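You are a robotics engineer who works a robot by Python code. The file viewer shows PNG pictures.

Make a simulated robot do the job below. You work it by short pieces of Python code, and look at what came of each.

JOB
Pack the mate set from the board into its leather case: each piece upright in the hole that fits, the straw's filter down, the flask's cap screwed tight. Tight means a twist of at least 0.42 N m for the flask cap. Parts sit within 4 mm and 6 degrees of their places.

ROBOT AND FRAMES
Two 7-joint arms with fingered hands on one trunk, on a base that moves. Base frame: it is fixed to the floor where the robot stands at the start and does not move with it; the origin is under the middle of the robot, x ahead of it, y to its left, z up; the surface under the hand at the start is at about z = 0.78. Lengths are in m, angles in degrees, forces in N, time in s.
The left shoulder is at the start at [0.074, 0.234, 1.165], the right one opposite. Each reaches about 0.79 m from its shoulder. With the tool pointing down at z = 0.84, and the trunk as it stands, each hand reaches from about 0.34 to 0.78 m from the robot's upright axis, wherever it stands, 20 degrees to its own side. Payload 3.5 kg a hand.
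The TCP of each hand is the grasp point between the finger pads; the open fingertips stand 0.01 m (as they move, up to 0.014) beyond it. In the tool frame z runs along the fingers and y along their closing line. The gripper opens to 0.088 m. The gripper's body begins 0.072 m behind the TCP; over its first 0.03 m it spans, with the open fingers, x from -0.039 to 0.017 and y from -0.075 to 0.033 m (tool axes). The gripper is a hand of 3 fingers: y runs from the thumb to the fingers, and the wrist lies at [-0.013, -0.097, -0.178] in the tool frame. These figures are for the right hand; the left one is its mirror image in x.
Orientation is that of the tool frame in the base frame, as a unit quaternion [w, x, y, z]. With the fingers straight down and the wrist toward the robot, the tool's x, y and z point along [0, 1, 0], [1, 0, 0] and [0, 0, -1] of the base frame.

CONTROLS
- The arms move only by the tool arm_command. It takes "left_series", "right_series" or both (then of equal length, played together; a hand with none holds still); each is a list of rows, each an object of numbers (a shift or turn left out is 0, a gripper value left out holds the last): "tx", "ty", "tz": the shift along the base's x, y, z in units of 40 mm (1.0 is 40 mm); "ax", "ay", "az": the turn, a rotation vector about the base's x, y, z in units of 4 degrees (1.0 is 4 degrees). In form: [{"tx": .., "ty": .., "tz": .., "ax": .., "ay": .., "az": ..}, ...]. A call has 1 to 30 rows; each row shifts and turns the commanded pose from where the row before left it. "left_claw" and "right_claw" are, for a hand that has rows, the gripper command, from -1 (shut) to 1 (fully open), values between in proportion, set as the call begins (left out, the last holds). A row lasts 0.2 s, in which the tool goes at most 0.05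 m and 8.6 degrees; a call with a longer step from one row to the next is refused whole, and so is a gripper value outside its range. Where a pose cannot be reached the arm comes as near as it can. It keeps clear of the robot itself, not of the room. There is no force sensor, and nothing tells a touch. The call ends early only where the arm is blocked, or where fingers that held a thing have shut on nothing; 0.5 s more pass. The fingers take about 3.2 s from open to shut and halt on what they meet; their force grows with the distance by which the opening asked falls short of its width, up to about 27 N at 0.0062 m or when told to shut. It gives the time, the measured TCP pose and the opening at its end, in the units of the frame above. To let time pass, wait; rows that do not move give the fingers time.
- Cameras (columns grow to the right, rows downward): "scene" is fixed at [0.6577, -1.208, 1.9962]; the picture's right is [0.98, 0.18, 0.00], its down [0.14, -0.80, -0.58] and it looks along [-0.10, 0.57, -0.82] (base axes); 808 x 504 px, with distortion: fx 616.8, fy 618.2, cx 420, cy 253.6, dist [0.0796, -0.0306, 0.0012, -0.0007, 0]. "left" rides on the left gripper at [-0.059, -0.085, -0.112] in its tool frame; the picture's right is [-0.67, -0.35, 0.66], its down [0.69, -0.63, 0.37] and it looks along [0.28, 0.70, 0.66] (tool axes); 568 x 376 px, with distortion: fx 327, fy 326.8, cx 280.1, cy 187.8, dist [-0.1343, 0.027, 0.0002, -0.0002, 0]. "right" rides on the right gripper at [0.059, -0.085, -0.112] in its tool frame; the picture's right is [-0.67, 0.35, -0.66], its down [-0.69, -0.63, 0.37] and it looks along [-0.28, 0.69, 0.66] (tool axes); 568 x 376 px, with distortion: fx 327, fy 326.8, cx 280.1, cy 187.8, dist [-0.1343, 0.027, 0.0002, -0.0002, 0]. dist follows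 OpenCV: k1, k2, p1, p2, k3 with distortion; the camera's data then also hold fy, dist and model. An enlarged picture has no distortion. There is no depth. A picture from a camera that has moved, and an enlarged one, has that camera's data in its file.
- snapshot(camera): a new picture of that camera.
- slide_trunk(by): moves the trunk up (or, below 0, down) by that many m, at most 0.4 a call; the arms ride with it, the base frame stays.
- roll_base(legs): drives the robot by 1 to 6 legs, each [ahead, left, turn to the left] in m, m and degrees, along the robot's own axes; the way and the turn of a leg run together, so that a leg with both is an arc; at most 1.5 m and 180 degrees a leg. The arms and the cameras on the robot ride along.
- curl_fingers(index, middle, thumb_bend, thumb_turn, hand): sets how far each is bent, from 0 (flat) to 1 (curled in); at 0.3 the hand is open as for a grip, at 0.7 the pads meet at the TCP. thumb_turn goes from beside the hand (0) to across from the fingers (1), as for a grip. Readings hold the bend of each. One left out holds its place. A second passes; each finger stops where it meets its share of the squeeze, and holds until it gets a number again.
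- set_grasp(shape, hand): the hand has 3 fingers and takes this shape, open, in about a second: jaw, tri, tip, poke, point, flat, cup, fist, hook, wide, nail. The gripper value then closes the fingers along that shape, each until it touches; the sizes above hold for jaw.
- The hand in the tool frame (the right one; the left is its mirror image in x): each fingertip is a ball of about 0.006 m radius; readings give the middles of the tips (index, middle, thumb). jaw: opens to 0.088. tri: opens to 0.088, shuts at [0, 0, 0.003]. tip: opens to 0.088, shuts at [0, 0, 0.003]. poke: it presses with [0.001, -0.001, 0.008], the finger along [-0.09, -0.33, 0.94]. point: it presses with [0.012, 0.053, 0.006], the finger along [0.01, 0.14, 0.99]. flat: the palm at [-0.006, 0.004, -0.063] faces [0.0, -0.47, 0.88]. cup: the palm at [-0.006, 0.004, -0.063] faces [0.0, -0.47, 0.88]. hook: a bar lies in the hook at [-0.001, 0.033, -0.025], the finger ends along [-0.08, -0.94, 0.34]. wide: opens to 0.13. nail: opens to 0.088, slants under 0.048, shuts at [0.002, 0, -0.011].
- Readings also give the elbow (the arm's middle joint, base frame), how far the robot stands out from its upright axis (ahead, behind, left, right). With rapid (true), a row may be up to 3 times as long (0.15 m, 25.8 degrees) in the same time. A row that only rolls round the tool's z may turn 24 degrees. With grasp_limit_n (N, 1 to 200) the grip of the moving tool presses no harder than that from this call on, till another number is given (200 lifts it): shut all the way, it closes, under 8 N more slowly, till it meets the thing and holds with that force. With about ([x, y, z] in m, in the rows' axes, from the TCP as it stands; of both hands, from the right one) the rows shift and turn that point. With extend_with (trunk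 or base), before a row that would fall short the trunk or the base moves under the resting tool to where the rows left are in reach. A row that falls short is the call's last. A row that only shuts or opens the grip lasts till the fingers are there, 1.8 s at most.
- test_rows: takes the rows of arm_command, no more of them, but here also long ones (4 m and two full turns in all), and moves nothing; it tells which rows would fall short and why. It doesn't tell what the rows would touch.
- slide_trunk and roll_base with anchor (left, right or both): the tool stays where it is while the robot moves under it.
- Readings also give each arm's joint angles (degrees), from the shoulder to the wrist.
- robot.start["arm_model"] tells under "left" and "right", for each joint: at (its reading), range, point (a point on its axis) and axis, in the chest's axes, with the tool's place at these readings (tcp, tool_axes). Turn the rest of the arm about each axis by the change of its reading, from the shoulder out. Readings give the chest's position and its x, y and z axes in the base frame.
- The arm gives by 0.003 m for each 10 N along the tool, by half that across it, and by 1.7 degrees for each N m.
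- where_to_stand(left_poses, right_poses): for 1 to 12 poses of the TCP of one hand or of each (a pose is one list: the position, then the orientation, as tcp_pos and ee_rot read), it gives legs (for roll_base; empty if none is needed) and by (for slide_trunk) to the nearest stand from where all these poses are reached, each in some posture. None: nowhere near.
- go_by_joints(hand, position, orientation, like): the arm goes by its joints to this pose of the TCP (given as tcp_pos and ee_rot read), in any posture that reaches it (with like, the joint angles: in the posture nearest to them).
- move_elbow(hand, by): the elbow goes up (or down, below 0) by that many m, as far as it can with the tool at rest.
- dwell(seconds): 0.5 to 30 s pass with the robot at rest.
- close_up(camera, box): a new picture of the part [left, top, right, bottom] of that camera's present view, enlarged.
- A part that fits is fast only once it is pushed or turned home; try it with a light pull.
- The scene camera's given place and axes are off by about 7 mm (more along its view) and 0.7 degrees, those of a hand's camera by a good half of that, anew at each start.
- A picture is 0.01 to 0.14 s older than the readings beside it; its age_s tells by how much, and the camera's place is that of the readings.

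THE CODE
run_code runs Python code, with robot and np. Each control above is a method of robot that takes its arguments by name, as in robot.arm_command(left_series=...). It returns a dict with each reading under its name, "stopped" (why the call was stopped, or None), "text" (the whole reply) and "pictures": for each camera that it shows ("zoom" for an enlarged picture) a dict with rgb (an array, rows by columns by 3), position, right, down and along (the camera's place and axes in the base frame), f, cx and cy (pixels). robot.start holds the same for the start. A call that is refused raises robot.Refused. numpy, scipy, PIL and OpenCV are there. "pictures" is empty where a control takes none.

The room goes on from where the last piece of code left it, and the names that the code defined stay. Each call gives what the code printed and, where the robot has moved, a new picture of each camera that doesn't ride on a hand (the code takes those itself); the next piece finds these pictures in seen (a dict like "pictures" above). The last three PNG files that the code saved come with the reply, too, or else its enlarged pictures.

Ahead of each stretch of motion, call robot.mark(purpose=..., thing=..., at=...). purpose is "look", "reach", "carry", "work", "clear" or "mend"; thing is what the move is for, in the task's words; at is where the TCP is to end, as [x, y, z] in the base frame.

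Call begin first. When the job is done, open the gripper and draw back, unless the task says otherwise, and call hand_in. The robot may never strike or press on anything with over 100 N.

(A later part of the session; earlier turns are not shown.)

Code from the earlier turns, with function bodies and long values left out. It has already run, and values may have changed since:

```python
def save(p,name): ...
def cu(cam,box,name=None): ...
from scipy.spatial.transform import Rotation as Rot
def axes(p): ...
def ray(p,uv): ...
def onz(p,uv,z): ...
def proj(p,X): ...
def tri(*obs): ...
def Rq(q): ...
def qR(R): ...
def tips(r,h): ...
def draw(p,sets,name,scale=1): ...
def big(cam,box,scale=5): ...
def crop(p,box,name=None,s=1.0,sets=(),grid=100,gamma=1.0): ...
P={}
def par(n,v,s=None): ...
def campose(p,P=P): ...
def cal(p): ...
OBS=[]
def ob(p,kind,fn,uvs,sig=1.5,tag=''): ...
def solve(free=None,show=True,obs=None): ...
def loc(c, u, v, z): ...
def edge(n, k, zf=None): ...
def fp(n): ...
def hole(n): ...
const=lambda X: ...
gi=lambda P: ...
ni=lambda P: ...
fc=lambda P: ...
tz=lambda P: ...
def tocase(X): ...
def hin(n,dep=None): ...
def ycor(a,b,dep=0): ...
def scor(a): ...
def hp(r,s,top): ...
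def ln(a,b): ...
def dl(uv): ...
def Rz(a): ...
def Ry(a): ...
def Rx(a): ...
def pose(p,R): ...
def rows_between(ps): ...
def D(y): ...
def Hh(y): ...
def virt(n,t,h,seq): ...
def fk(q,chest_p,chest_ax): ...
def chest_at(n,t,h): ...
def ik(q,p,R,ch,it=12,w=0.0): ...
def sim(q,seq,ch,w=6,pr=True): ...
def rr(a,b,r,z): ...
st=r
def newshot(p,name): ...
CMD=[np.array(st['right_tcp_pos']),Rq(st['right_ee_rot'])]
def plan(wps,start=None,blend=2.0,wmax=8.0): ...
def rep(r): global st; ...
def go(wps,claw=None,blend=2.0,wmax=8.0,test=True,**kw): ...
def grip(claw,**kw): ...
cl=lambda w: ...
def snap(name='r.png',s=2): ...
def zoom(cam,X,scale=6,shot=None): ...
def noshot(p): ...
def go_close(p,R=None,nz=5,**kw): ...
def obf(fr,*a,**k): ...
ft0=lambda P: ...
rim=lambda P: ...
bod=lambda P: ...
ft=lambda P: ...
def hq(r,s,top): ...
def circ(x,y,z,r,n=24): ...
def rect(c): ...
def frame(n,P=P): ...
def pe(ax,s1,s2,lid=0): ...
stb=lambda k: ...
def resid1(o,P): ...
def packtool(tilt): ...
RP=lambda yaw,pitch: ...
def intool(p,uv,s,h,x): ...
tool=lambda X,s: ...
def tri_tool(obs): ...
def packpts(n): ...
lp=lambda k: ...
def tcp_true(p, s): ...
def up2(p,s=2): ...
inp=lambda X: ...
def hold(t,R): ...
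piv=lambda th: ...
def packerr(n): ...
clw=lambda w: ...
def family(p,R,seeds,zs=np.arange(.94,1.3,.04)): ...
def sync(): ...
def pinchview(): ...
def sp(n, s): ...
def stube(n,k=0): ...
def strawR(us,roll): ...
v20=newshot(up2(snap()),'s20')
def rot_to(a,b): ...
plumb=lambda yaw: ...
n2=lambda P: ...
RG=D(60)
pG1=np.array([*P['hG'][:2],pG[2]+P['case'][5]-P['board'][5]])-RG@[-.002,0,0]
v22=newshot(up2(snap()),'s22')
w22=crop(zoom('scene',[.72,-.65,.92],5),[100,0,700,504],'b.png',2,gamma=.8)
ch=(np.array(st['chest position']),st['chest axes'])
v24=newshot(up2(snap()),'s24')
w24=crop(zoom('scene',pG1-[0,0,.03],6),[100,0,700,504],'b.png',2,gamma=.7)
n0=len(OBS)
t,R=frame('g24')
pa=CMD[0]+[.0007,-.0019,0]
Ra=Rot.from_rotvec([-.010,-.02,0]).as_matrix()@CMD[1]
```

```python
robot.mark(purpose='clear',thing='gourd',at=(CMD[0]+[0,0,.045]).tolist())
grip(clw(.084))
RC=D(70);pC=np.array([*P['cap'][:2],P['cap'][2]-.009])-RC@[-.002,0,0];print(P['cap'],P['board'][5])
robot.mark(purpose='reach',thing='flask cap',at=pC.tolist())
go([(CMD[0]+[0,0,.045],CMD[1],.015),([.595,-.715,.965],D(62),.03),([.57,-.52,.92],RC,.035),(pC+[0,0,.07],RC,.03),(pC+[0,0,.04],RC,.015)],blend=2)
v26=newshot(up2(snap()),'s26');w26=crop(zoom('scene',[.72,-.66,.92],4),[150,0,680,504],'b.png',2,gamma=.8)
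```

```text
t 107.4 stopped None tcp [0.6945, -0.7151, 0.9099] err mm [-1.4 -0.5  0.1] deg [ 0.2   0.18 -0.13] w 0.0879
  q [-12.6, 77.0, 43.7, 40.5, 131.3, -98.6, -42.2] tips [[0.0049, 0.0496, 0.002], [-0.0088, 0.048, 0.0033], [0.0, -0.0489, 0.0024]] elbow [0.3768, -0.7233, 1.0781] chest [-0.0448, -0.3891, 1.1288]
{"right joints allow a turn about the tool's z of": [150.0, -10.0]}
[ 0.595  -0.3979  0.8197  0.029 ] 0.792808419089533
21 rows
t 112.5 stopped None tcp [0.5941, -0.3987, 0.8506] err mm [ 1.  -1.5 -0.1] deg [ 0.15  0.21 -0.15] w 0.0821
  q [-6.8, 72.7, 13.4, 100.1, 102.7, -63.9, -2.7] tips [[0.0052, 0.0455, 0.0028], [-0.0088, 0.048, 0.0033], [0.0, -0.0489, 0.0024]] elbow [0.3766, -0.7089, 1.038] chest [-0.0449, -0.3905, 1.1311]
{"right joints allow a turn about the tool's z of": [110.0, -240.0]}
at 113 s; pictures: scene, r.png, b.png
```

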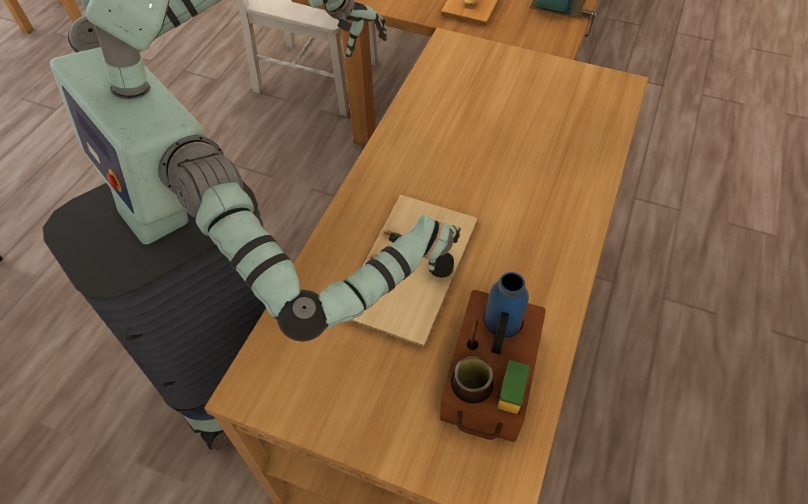

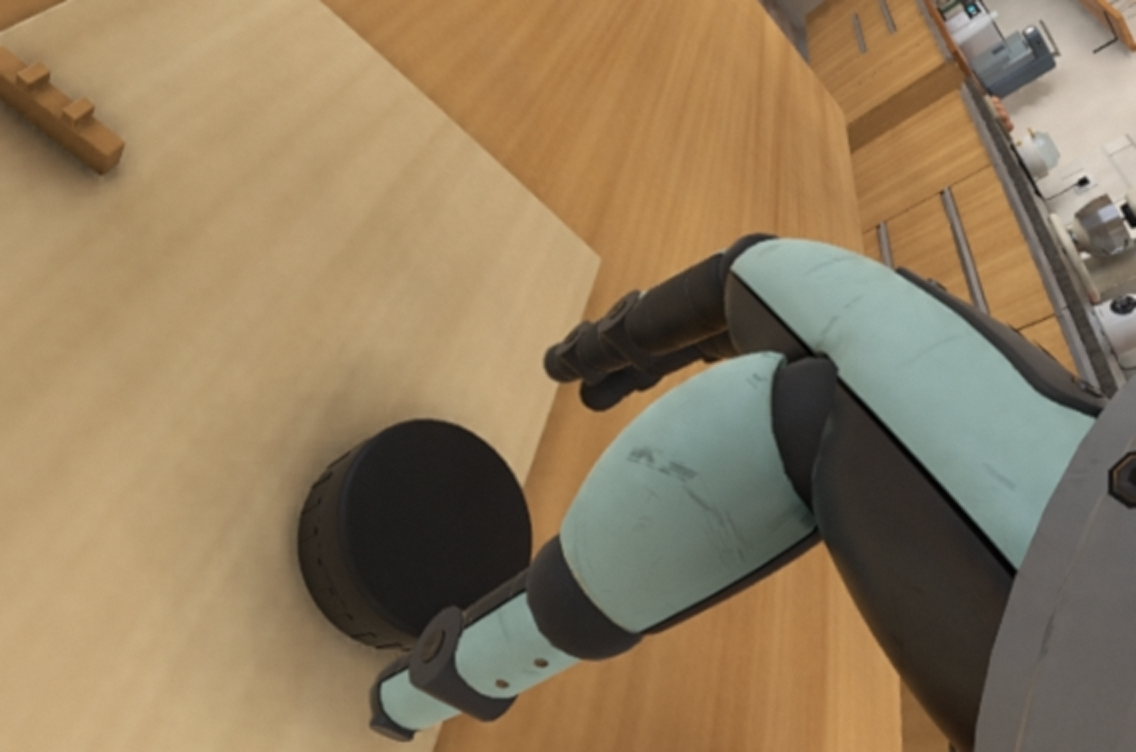

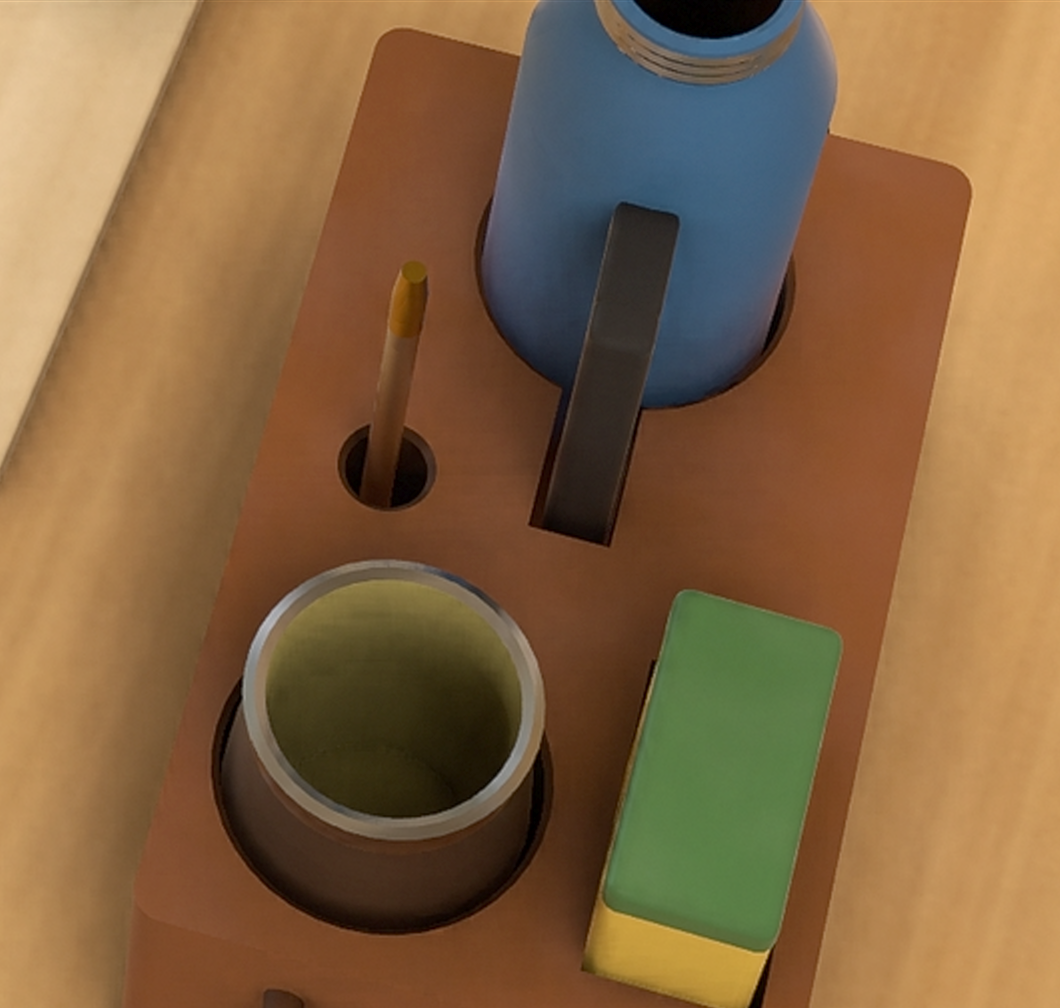

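```python
n0=len(OBS)
ob(v26,'circ',fp('cap'),[(428,419),(531,530),(345,520),(490,447)],2);ob(v26,'circ',lambda P:[*P['cap'][:2],P['board'][5],P['cap'][3]],[(298,545),(345,634)],2);ob(v26,'line',edge('board','l'),[(322,2),(598,257)],1.5);ob(v26,'line',edge('board','f'),[(599,264),(524,485),(435,748)],1.5);ob(v26,'line',edge('table','f'),[(846,125),(865,250),(902,700)],1.5)
solve(free=['s26'],obs=OBS[n0:]);pt,Rt=tcp_true(v26,st);e=pt-CMD[0];print(e,(P['cap'][:3]-pt)@Rt)
nk=P['neck2']
for y0 in(70,80,90):
    seq=[(pC,RC),([.61,-.42,1.03],D(y0)),(nk+[0,0,.04],D(y0))]+[(nk+[0,0,.005],D(a)) for a in(y0,40,0,-40,-60,-70,-80,-90,-100,-110,-120)]
    print(y0,robot.test_rows(right_series=rows_between([tuple(CMD)]+[(np.array(p),R) for p,R in seq]))['text'].split('\n')[0][:140])
    if y0==70:sim(st['right_joint angles'],seq,ch,w=2)
```

```text
cost 5.649270314246035 26
s26 [ 0.0004  0.0003 -0.     -0.0004 -0.0001  0.0005] +- [0.0003 0.0004 0.0005 0.0015 0.0012 0.0015]
[ 0.0014 -0.0017  0.0001] [-0.0002  0.0011  0.0311]
70 right hand would fall short: row 13, 14 (row 13: the arm is stretched; short by 0.001 m and 5.0 degrees; no clear posture reaches the last p
[ 0.59 -0.4   0.81] [ -4.  68.   9.  97.  99. -62.  -7.] 0.0 elb [ 0.37 -0.7   1.01]
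[ 0.61 -0.42  1.03] [-15.  88.  39.  95. 128. -84.   4.] 0.0 elb [ 0.39 -0.71  1.13]
[ 0.74 -0.56  1.06] [  53.   91.   -9.   24.  137. -117.  -29.] 0.0001 elb [ 0.45 -0.61  1.17]
[ 0.74 -0.56  1.03] [  38.   91.   -3.   31.  141. -109.  -32.] 0.0 elb [ 0.44 -0.63  1.15]
[ 0.74 -0.56  1.03] [-20.  98.  30.  59. 132. -73.  -5.] 0.0002 elb [ 0.4  -0.69  1.17]
[ 0.74 -0.56  1.03] [-38.  99.  45.  74. 100. -72.  56.] 0.0 elb [ 0.39 -0.7   1.19]
[ 0.74 -0.56  1.03] [-43. 114.  38.  70. 105. -88. 107.] 0.0 elb [ 0.41 -0.65  1.23]
[ 0.74 -0.56  1.03] [-50. 125.  32.  59. 120. -94. 123.] 0.0 elb [ 0.42 -0.59  1.25]
[ 0.74 -0.56  1.03] [-56. 131.  31.  50. 131. -98. 129.] 0.0 elb [ 0.43 -0.57  1.24]
[ 0.74 -0.56  1.03] [ -64.  137.   31.   39.  143. -104.  133.] 0.0007 elb [ 0.44 -0.54  1.23]
[ 0.74 -0.56  1.03] [ -64.  144.   22.   23.  162. -111.  136.] 0.0694 elb [ 0.44 -0.5   1.23]
[ 0.74 -0.56  1.03] [ -64.  143.   33.   21.  162. -122.  149.] 0.1138 elb [ 0.44 -0.51  1.23]
[ 0.74 -0.56  1.03] [ -64.  142.   35.   21.  161. -127.  162.] 0.0888 elb [ 0.44 -0.51  1.23]
[ 0.74 -0.56  1.03] [ -63.  142.   37.   21.  162. -133.  170.] 0.0996 elb [ 0.43 -0.51  1.24]
80 right hand would fall short: row 3, 4, 13, 14 (row 3: the arm is stretched; short by 0.015 m and 0.0 degrees; no clear posture reaches the l
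90 right hand would fall short: row 3, 4, 5, 11, 12, 13, 14 (row 3: the arm is stretched; short by 0.034 m and 0.0 degrees; no clear posture re
at 113 s; pictures: scene
```

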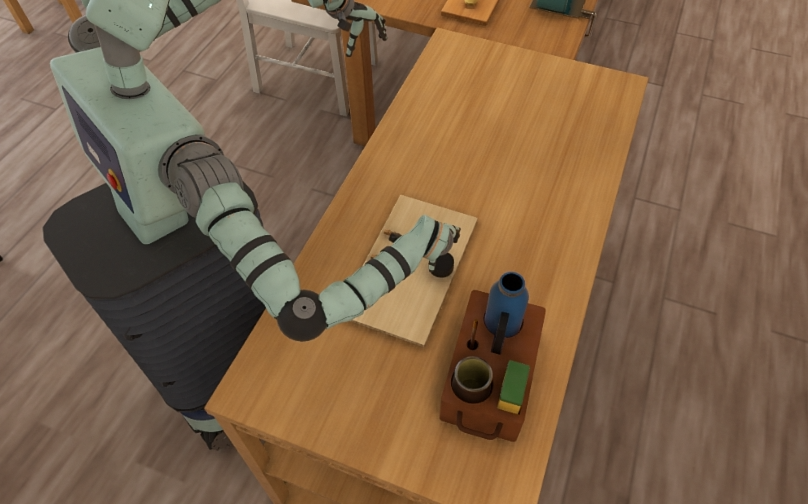

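```python
rep(robot.set_grasp(shape='jaw',hand='right'))
go([(pC-e,RC,.012)],claw=cl(.072),blend=2)
grip(-1,grasp_limit_n=15);print(st['right_bend'])
v27=newshot(up2(snap()),'s27');w27=crop(zoom('scene',pC,6),[200,50,610,454],None,2.4,gamma=.7);draw(cal(w27),[circ(*P['cap'])],'b.png')
```

```text
t 113.4 stopped None tcp [0.5946, -0.3987, 0.8505] err mm [ 1.5 -1.5 -0.2] deg [ 0.15  0.21 -0.15] w 0.0847
  q [-6.7, 72.7, 13.4, 100.0, 102.8, -64.0, -2.7] tips [[0.0048, 0.0489, 0.0019], [-0.009, 0.0507, 0.004], [0.0004, -0.0496, 0.0015]] elbow [0.3764, -0.7064, 1.0409] chest [-0.0449, -0.3905, 1.1311]
6 rows
t 114.9 stopped None tcp [0.5917, -0.395, 0.8119] err mm [0.  0.5 1.3] deg [ 0.15  0.21 -0.15] w 0.0707
  q [-4.7, 68.3, 8.9, 97.6, 98.3, -61.2, -5.9] tips [[0.0058, 0.042, 0.0027], [-0.0089, 0.0419, 0.0029], [0.0005, -0.0426, 0.0015]] elbow [0.3717, -0.7005, 1.0146] chest [-0.0448, -0.3905, 1.1311]
{"right joints allow a turn about the tool's z of": [110.0, -230.0]}
t 116.5 stopped None tcp [0.5916, -0.395, 0.8123] err mm [-0.1  0.5  1.7] deg [ 0.15  0.21 -0.15] w 0.052
  q [-4.7, 68.3, 8.9, 97.6, 98.4, -61.2, -5.8] tips [[0.005, 0.0309, 0.0037], [-0.0107, 0.0323, 0.0034], [0.0, -0.0329, 0.0029]] elbow [0.3717, -0.7005, 1.0146] chest [-0.0451, -0.3905, 1.1312]
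{"right joints allow a turn about the tool's z of": [110.0, -230.0]}
[0.47, 0.46, 0.46, 0.99]
at 117 s; pictures: scene, r.png, b.png
```

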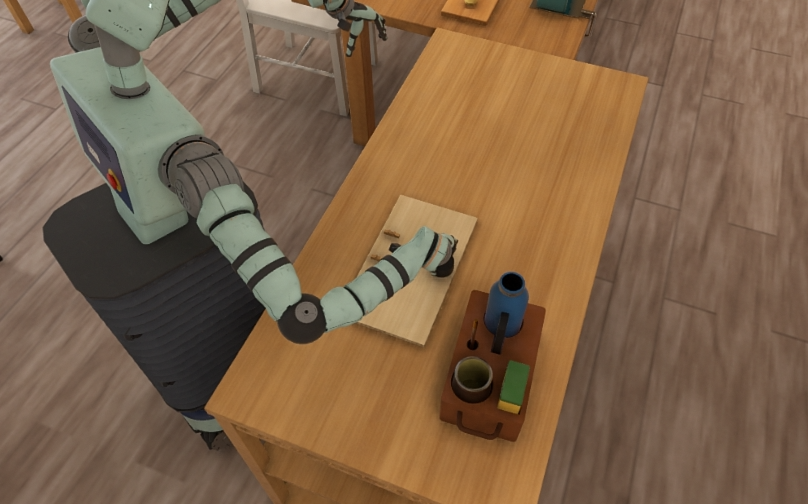

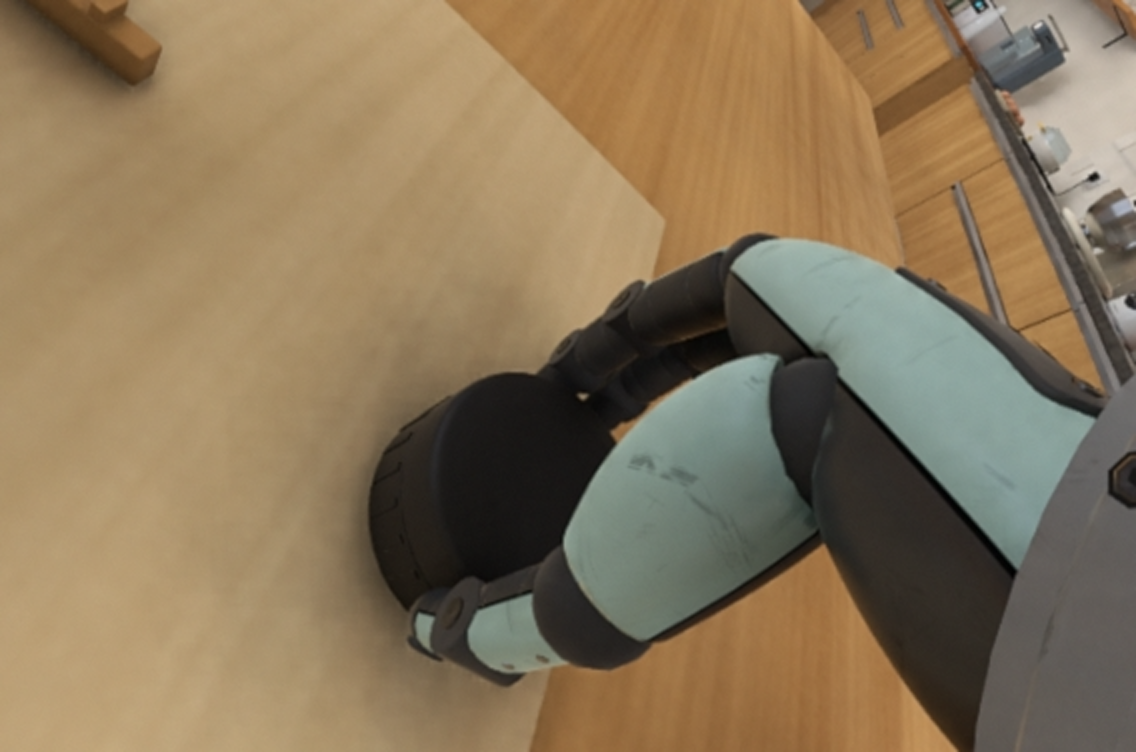

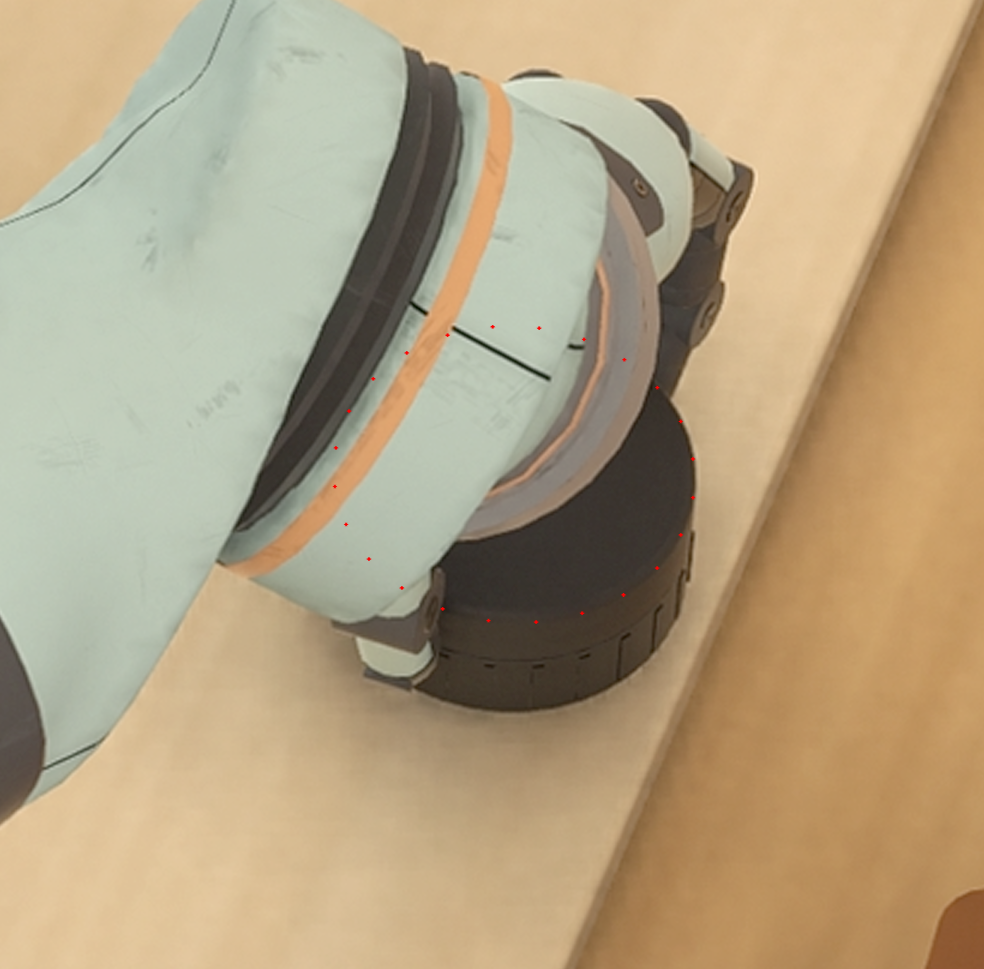

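```python
x27=crop(zoom('right',pC,2.6,shot='s27'),[0,0,568,376],'c.png',2,gamma=.5);st27=st
RC1=D(62);pC1=nk+[0,0,.019+.010]-RC1@[-.002,0,0]
robot.mark(purpose='carry',thing='flask cap',at=(pC1-[0,0,.025]).tolist())
go([(CMD[0]+[0,0,.03],RC,.015),([.62,-.43,1.0],D(68),.035),([.675,-.49,1.068],D(65),.03),(pC1+[0,0,.012],RC1,.022),(pC1,RC1,.01)],blend=2.5)
v28=newshot(up2(snap(name='/tmp/x.png')),'s28');x28=crop(zoom('right',pC1-[0,0,.015],2.2,shot='s28'),[0,0,568,376],'a.png',2,gamma=.5)
w28=crop(zoom('scene',pC1-[0,0,.02],6),[200,50,610,454],'b.png',2.4,gamma=.6);crop(x27,[0,0,1136,752],'c.png');
```

```text
19 rows
t 121.2 stopped None tcp [0.7443, -0.5635, 1.0534] err mm [ 1.4 -0.2  1.3] deg [-0.06 -0.22 -0.02] w 0.0518
  q [21.6, 94.2, 9.8, 41.9, 138.4, -102.1, -21.0] tips [[0.005, 0.0309, 0.0037], [-0.0107, 0.0323, 0.0034], [0.0, -0.0329, 0.0029]] elbow [0.4267, -0.6584, 1.16] chest [-0.044, -0.3896, 1.1301]
{"right joints allow a turn about the tool's z of": [140.0, 0.0]}
at 121 s; pictures: scene, a.png, b.png, c.png
```

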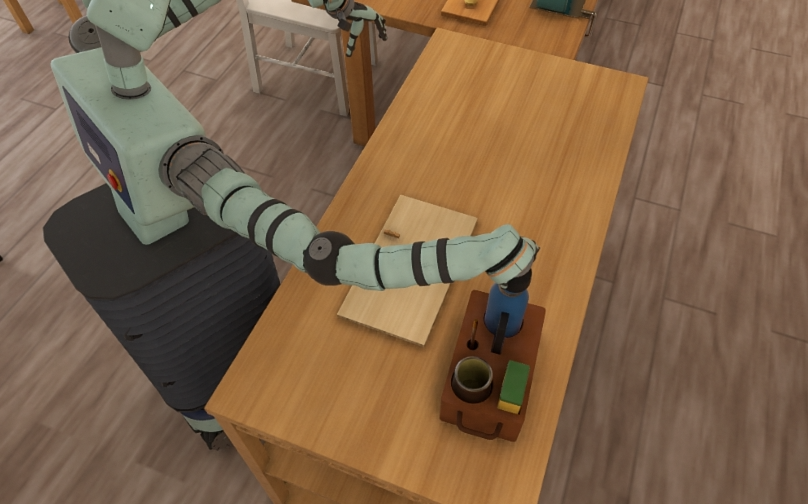

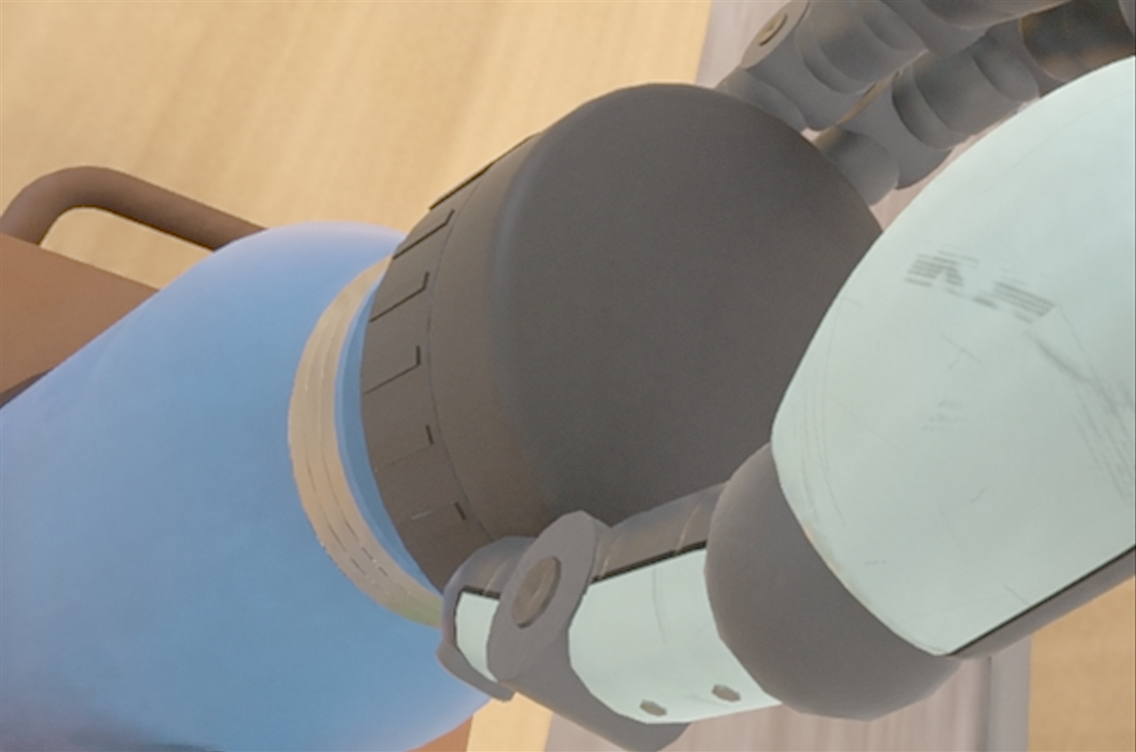

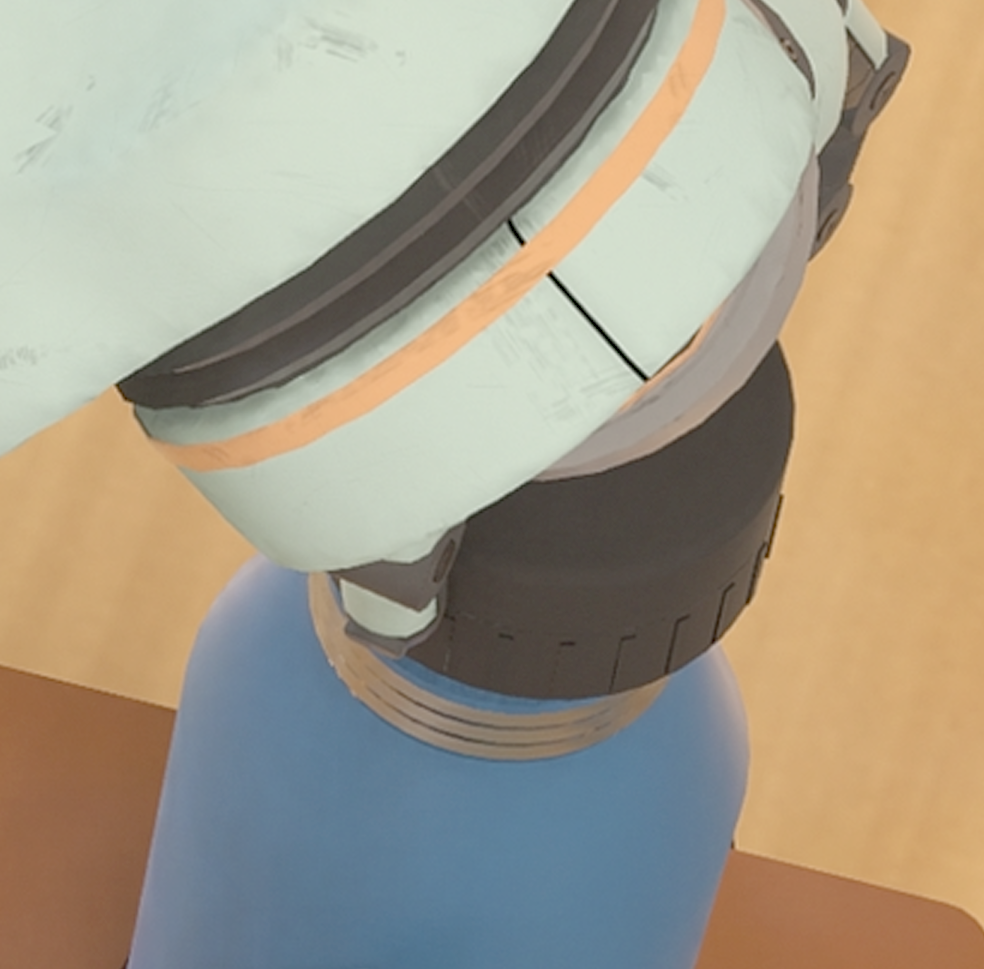

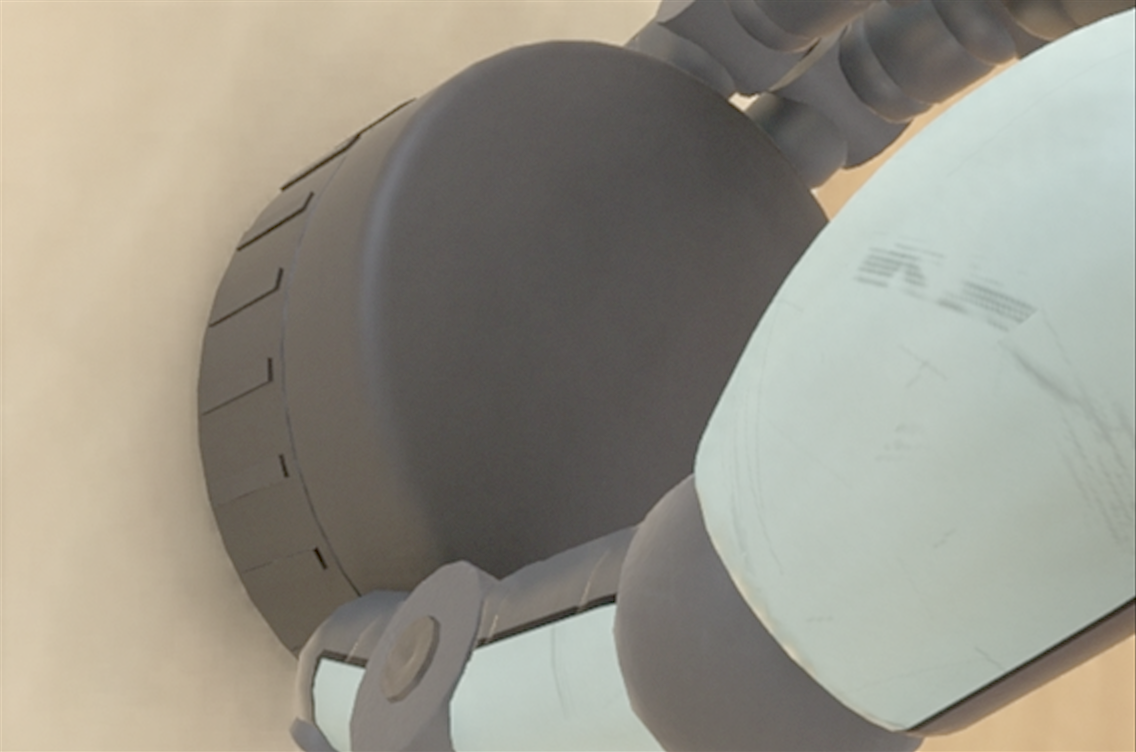

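```python
n0=len(OBS)
par('cs',[.029,.013,.026,.0283],[.0005,.003,.002,.001]);par('c27',[*P['cap'][:2],.793,0,0],[.002,.002,.0005,.005,.005]);par('c28',[*nk[:2],1.034,0,0]);par('band',[.0128,.0245],[.001,.0004])
cb=lambda P:[0,0,0,P['cs'][0]];cm=lambda P:[0,0,P['cs'][1],P['cs'][0]];ct=lambda P:[0,0,P['cs'][2],P['cs'][3]]
bd=lambda P:[*P['neck2'][:2],P['neck2'][2]-P['band'][0],P['band'][1]];fc2=lambda P:[*P['neck2'][:2],P['flask_r'][0]]
obf('c27',x27,'circ',cb,[(198,400),(222,282),(224,540),(290,652)],2);obf('c27',x27,'circ',cm,[(283,355),(300,240),(303,478),(357,590)],2);obf('c27',x27,'circ',ct,[(570,40),(730,101),(825,215),(480,62)],2)
obf('c27',w27,'circ',cb,[(520,711),(620,683),(440,700)],3);obf('c27',w27,'circ',cm,[(520,662),(605,640)],3);obf('c27',w27,'circ',ct,[(696,475),(668,398)],3)
obf('c28',x28,'circ',cb,[(360,385),(381,282),(383,500),(438,588)],2);obf('c28',x28,'circ',cm,[(428,345),(443,250),(446,448),(492,538)],2);obf('c28',x28,'circ',ct,[(665,83),(803,135),(880,228),(590,102)],2)
obf('c28',w28,'circ',cb,[(560,698),(690,660),(450,677)],3);obf('c28',w28,'circ',cm,[(565,638),(680,613),(470,622)],3);obf('c28',w28,'circ',ct,[(794,415),(781,350)],3)
ob(x28,'circ',bd,[(288,425),(322,545),(420,622),(325,310)],2);ob(w28,'circ',bd,[(510,762),(400,730),(620,732)],3);ob(x28,'cyl',fc2,[(60,363),(158,290)],2);ob(w28,'cyl',fc2,[(177,710),(135,935),(733,840),(705,960)],3)
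ob(x28,'line',edge('case','l'),[(2,234),(155,288)],2);ob(x28,'line',edge('table','f'),[(712,2),(696,82)],2)
solve(free=['cs','c27','c28','band','s27','s28'],obs=OBS[n0:]);del OBS[n0:]
t,R=frame('c28');print('err',nk-t,'tilt',np.degrees(P['c28'][3:]));pt,Rt=tcp_true(x28,st);print('cap in tool',(t-pt)@Rt,pt-CMD[0])
```

```text
cost 7.63646822528903 107
s27 [ 0.0003 -0.      0.0002  0.0001  0.0003  0.    ] +- [0.0004 0.0004 0.0006 0.0016 0.0016 0.0017]
s28 [ 0.0005 -0.0002  0.0006  0.0006  0.0004 -0.0002] +- [0.0003 0.0003 0.0006 0.0014 0.0011 0.0015]
cs [0.0293 0.0149 0.0265 0.0291] +- [0.0003 0.0003 0.0006 0.0002]
c27 [ 0.5949 -0.3973  0.793  -0.0011 -0.0005] +- [0.0003 0.0004 0.0005 0.0049 0.0047]
c28 [ 0.7466 -0.5653  1.035   0.0047 -0.0191] +- [0.0003 0.0005 0.0008 0.0151 0.0113]
band [0.0132 0.0246] +- [0.0006 0.0002]
err [-0.0019  0.001  -0.0119] tilt [ 0.2716 -1.093 ]
cap in tool [-0.0024 -0.0014  0.0184] [0.0021 0.0004 0.0014]
at 121 s; pictures: none, as the robot has not moved
```

```python
pa=CMD[0]+[-.0016,.001,0];Ra=Rot.from_rotvec([0,.009,0]).as_matrix()@CMD[1]
go([(pa-[0,0,.008],Ra,.005),(pa-[0,0,.022],Ra,.004)],blend=1.5)
def capview(shot):
    global xv,wv
    xv=crop(newshot(dict(cu('right',[90,160,348,331]),cam='right'),shot),[0,0,568,376],'a.png',2,gamma=.5)
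    wv=crop(dict(cu('scene',[430,255,590,355]),cam='scene'),[150,0,660,504],'b.png',2,gamma=.6)
capview('s29')
```

```text
7 rows
t 122.8 stopped None tcp [0.7415, -0.5611, 1.034] err mm [0.2 1.2 3.9] deg [-0.06 -0.27 -0.02] w 0.0518
  q [16.3, 92.6, 12.6, 44.4, 137.9, -99.2, -21.9] tips [[0.005, 0.0309, 0.0037], [-0.0085, 0.0332, 0.0029], [-0.0013, -0.0328, 0.003]] elbow [0.4261, -0.6621, 1.1485] chest [-0.0448, -0.3903, 1.1294]
{"right joints allow a turn about the tool's z of": [140.0, -10.0]}
at 123 s; pictures: scene, a.png, b.png
```

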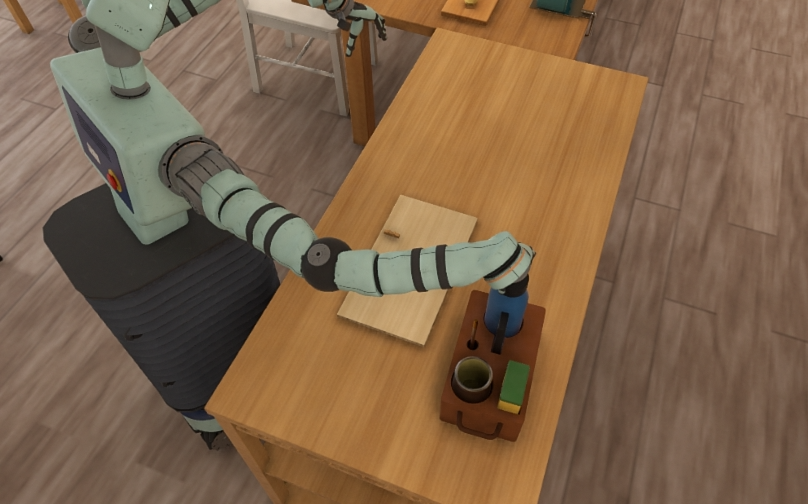

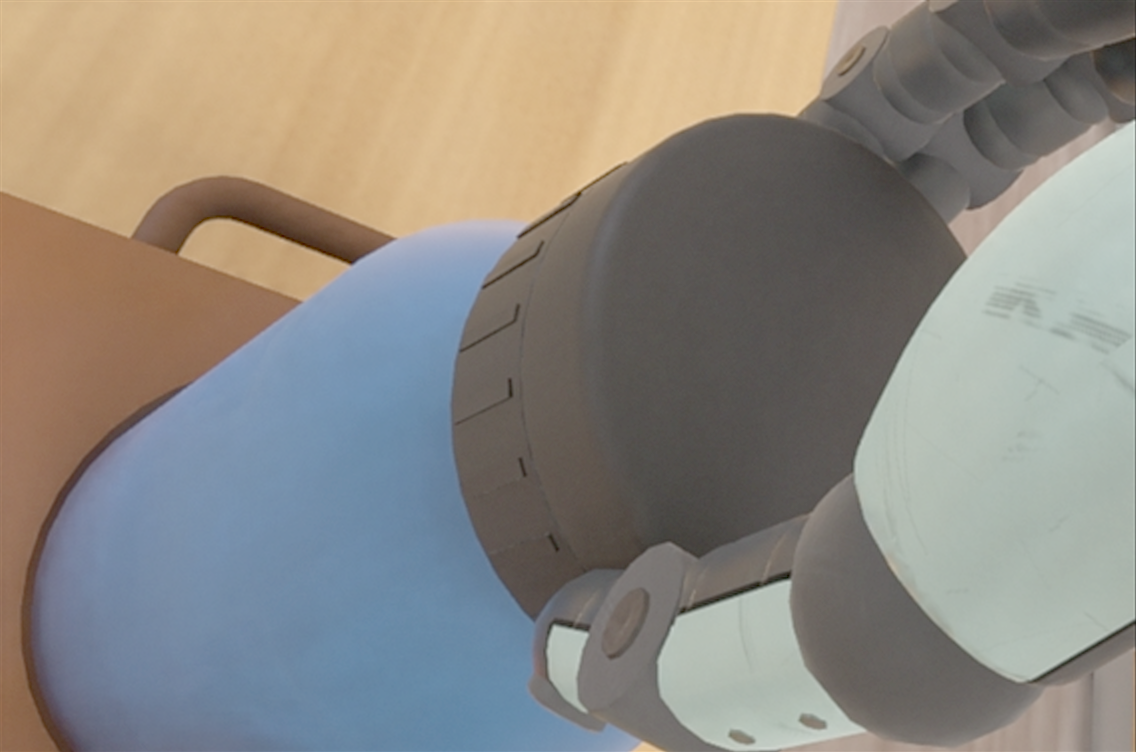

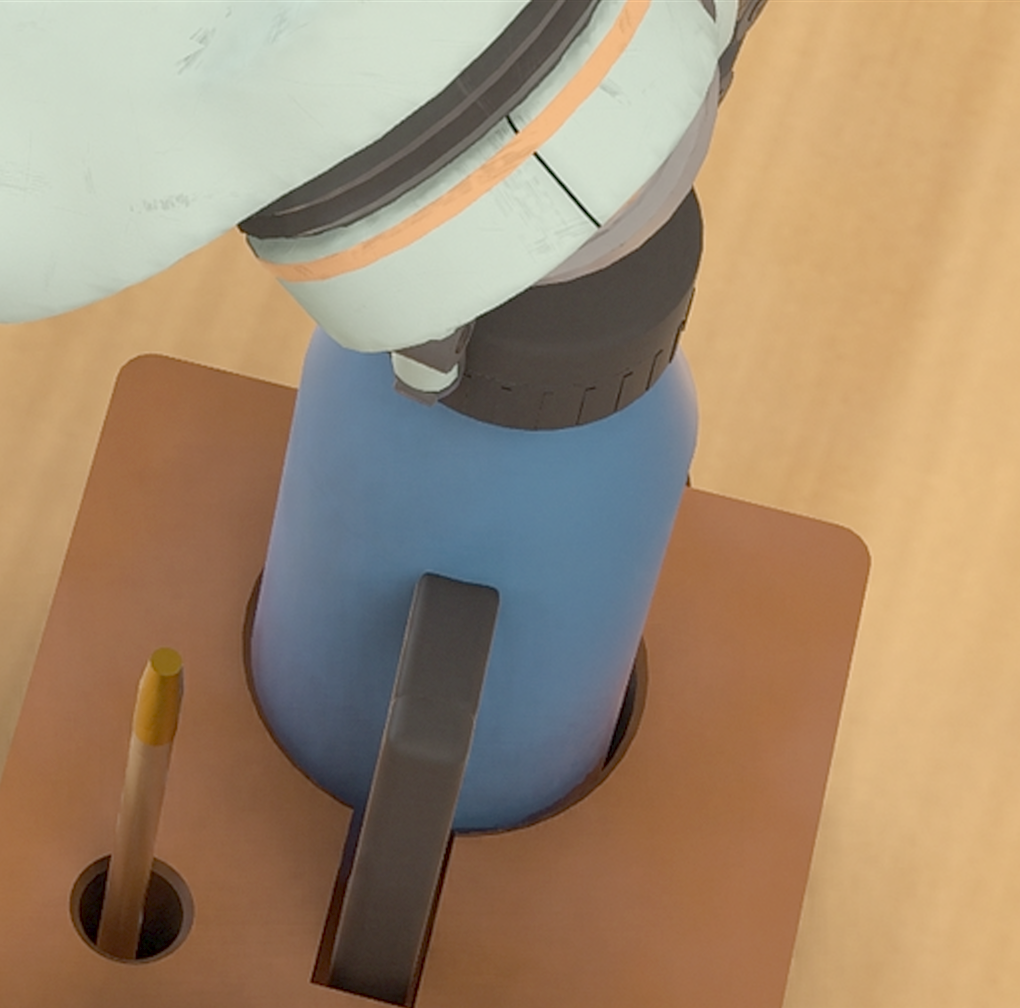

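```python
x29,w29,st29=xv,wv,st
capT=np.array([-.0024,-.001,0])
def turn(deg,dz=0,w=6.5,Rend=None,shift=(0,0,0),**kw):
    c=CMD[0]+CMD[1]@capT;n=max(1,int(abs(deg)/10));wp=[]
    R1=Rz(deg)@CMD[1];fix=Rot.from_matrix((R1 if Rend is None else Rend)@R1.T).as_rotvec()
    for s in np.linspace(0,1,n+1)[1:]:
        R=Rot.from_rotvec(Rz(deg*(s-1))@fix*s).as_matrix()@Rz(deg*s)@CMD[1];wp.append((c+np.array(shift)*s+[0,0,dz*s]-R@capT,R,.01))
    return go(wp,blend=1.5,wmax=w,**kw)
robot.mark(purpose='work',thing='flask cap',at=CMD[0].tolist())
turn(-135,-.001,Rend=D(-73));capview('s30')
```

```text
23 rows
t 127.8 stopped None tcp [0.7448, -0.5636, 1.0305] err mm [-0.8  1.   1.4] deg [0.21 0.15 0.02] w 0.0494
  q [-56.7, 132.3, 31.3, 48.1, 133.2, -100.8, 130.8] tips [[0.005, 0.0309, 0.0037], [-0.0081, 0.0323, 0.0025], [0.0, -0.0332, 0.0013]] elbow [0.4302, -0.5608, 1.2445] chest [-0.0435, -0.3884, 1.1315]
{"right joints allow a turn about the tool's z of": [10.0, -140.0]}
at 128 s; pictures: scene, a.png, b.png
```

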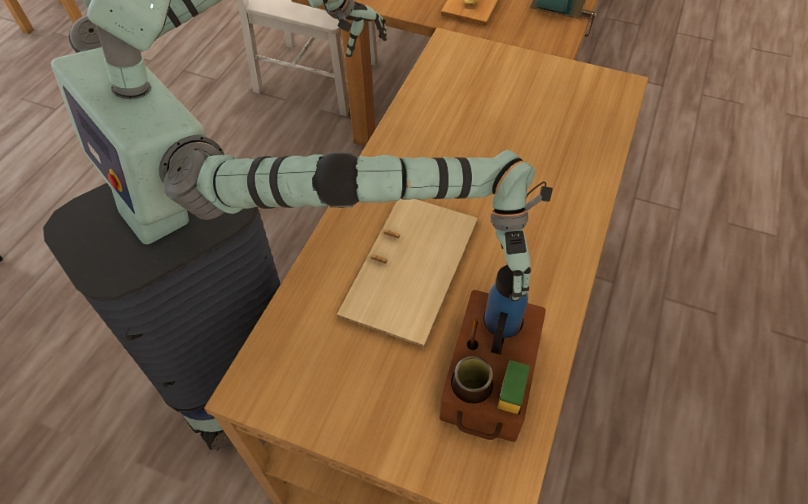

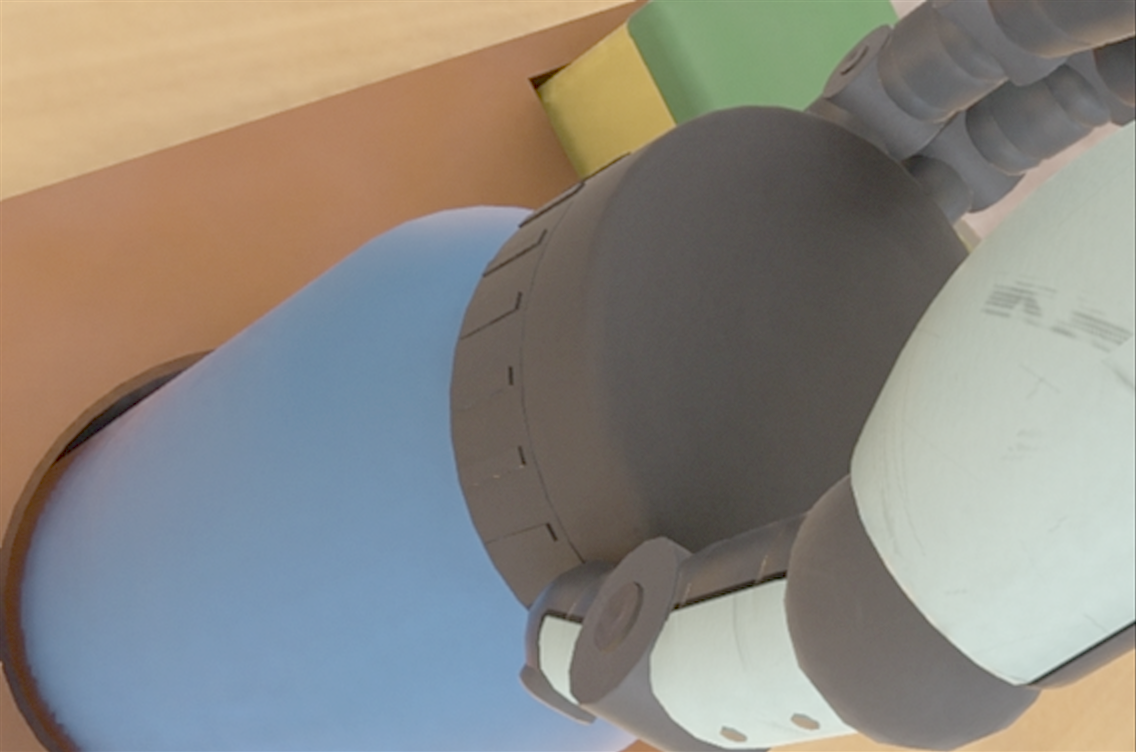

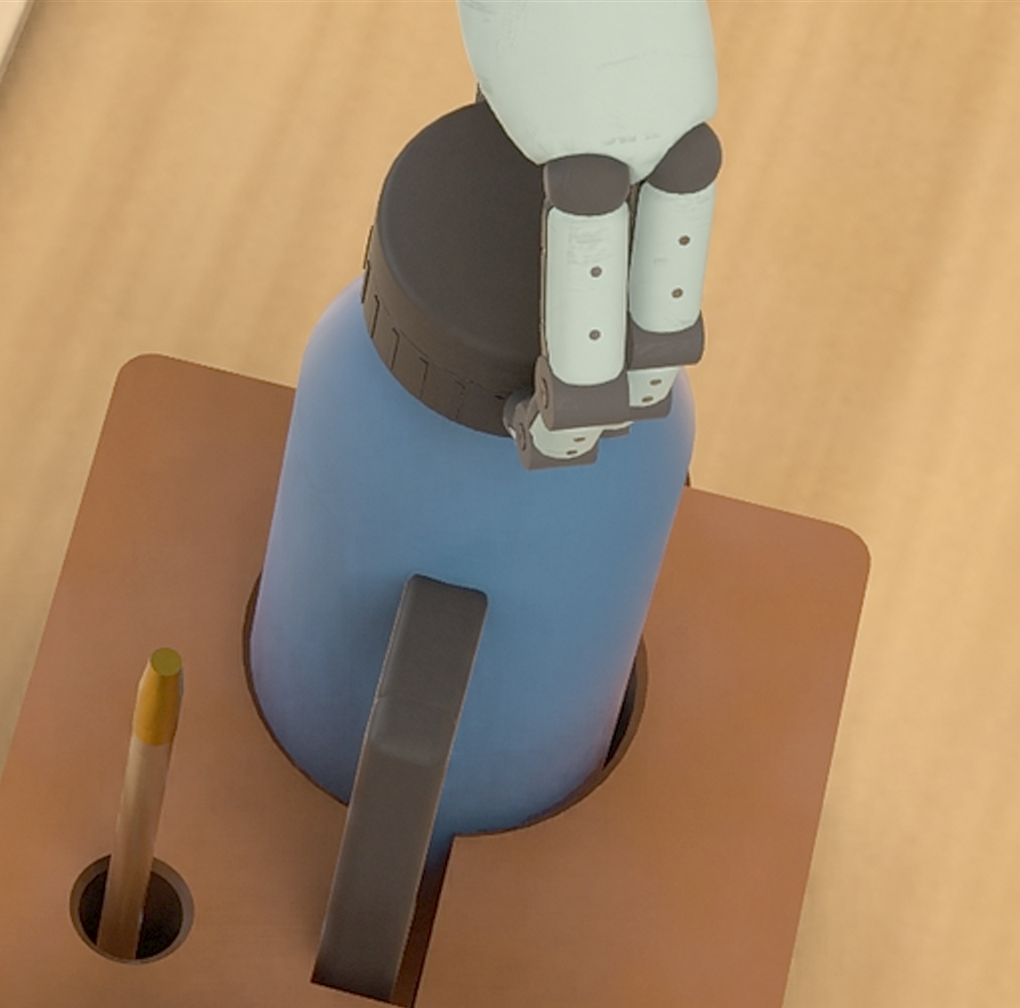

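```python
x30,w30=xv,wv
grip(cl(.074));turn(135,0,w=8);capview('s31');x31,w31=xv,wv
grip(-1,grasp_limit_n=200);capview('s32');x32,w32,st32=xv,wv,st;draw(w31,[],'c.png')
```

```text
t 129.7 stopped None tcp [0.7472, -0.5652, 1.0311] err mm [ 1.6 -0.6  2. ] deg [ 0.1   0.13 -0.09] w 0.0747
  q [-57.0, 132.4, 31.2, 47.9, 133.1, -100.6, 130.6] tips [[0.0046, 0.0427, 0.0025], [-0.0086, 0.0431, 0.0036], [0.0, -0.0444, 0.0036]] elbow [0.4286, -0.562, 1.2437] chest [-0.0436, -0.3888, 1.1315]
{"right joints allow a turn about the tool's z of": [10.0, -140.0]}
19 rows
t 133.9 stopped None tcp [0.7435, -0.5626, 1.0315] err mm [ 2.2 -0.3  2.4] deg [0.14 0.08 0.09] w 0.0747
  q [15.4, 93.9, 9.9, 43.9, 140.8, -97.0, -23.9] tips [[0.0046, 0.0427, 0.0025], [-0.0086, 0.0431, 0.0036], [0.0, -0.0444, 0.0036]] elbow [0.4225, -0.6646, 1.1521] chest [-0.0432, -0.3891, 1.1304]
{"right joints allow a turn about the tool's z of": [140.0, -10.0]}
t 135.6 stopped None tcp [0.7425, -0.5632, 1.0301] err mm [ 1.2 -0.9  1. ] deg [ 0.03  0.11 -0.13] w 0.0474
  q [15.2, 93.9, 10.0, 44.1, 140.6, -96.8, -23.7] tips [[0.0051, 0.0305, 0.0033], [-0.0097, 0.0309, 0.0021], [-0.0004, -0.0328, 0.0034]] elbow [0.4225, -0.6646, 1.1521] chest [-0.0431, -0.3893, 1.1303]
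{"right joints allow a turn about the tool's z of": [140.0, -10.0]}
at 136 s; pictures: scene, a.png, b.png, c.png
```

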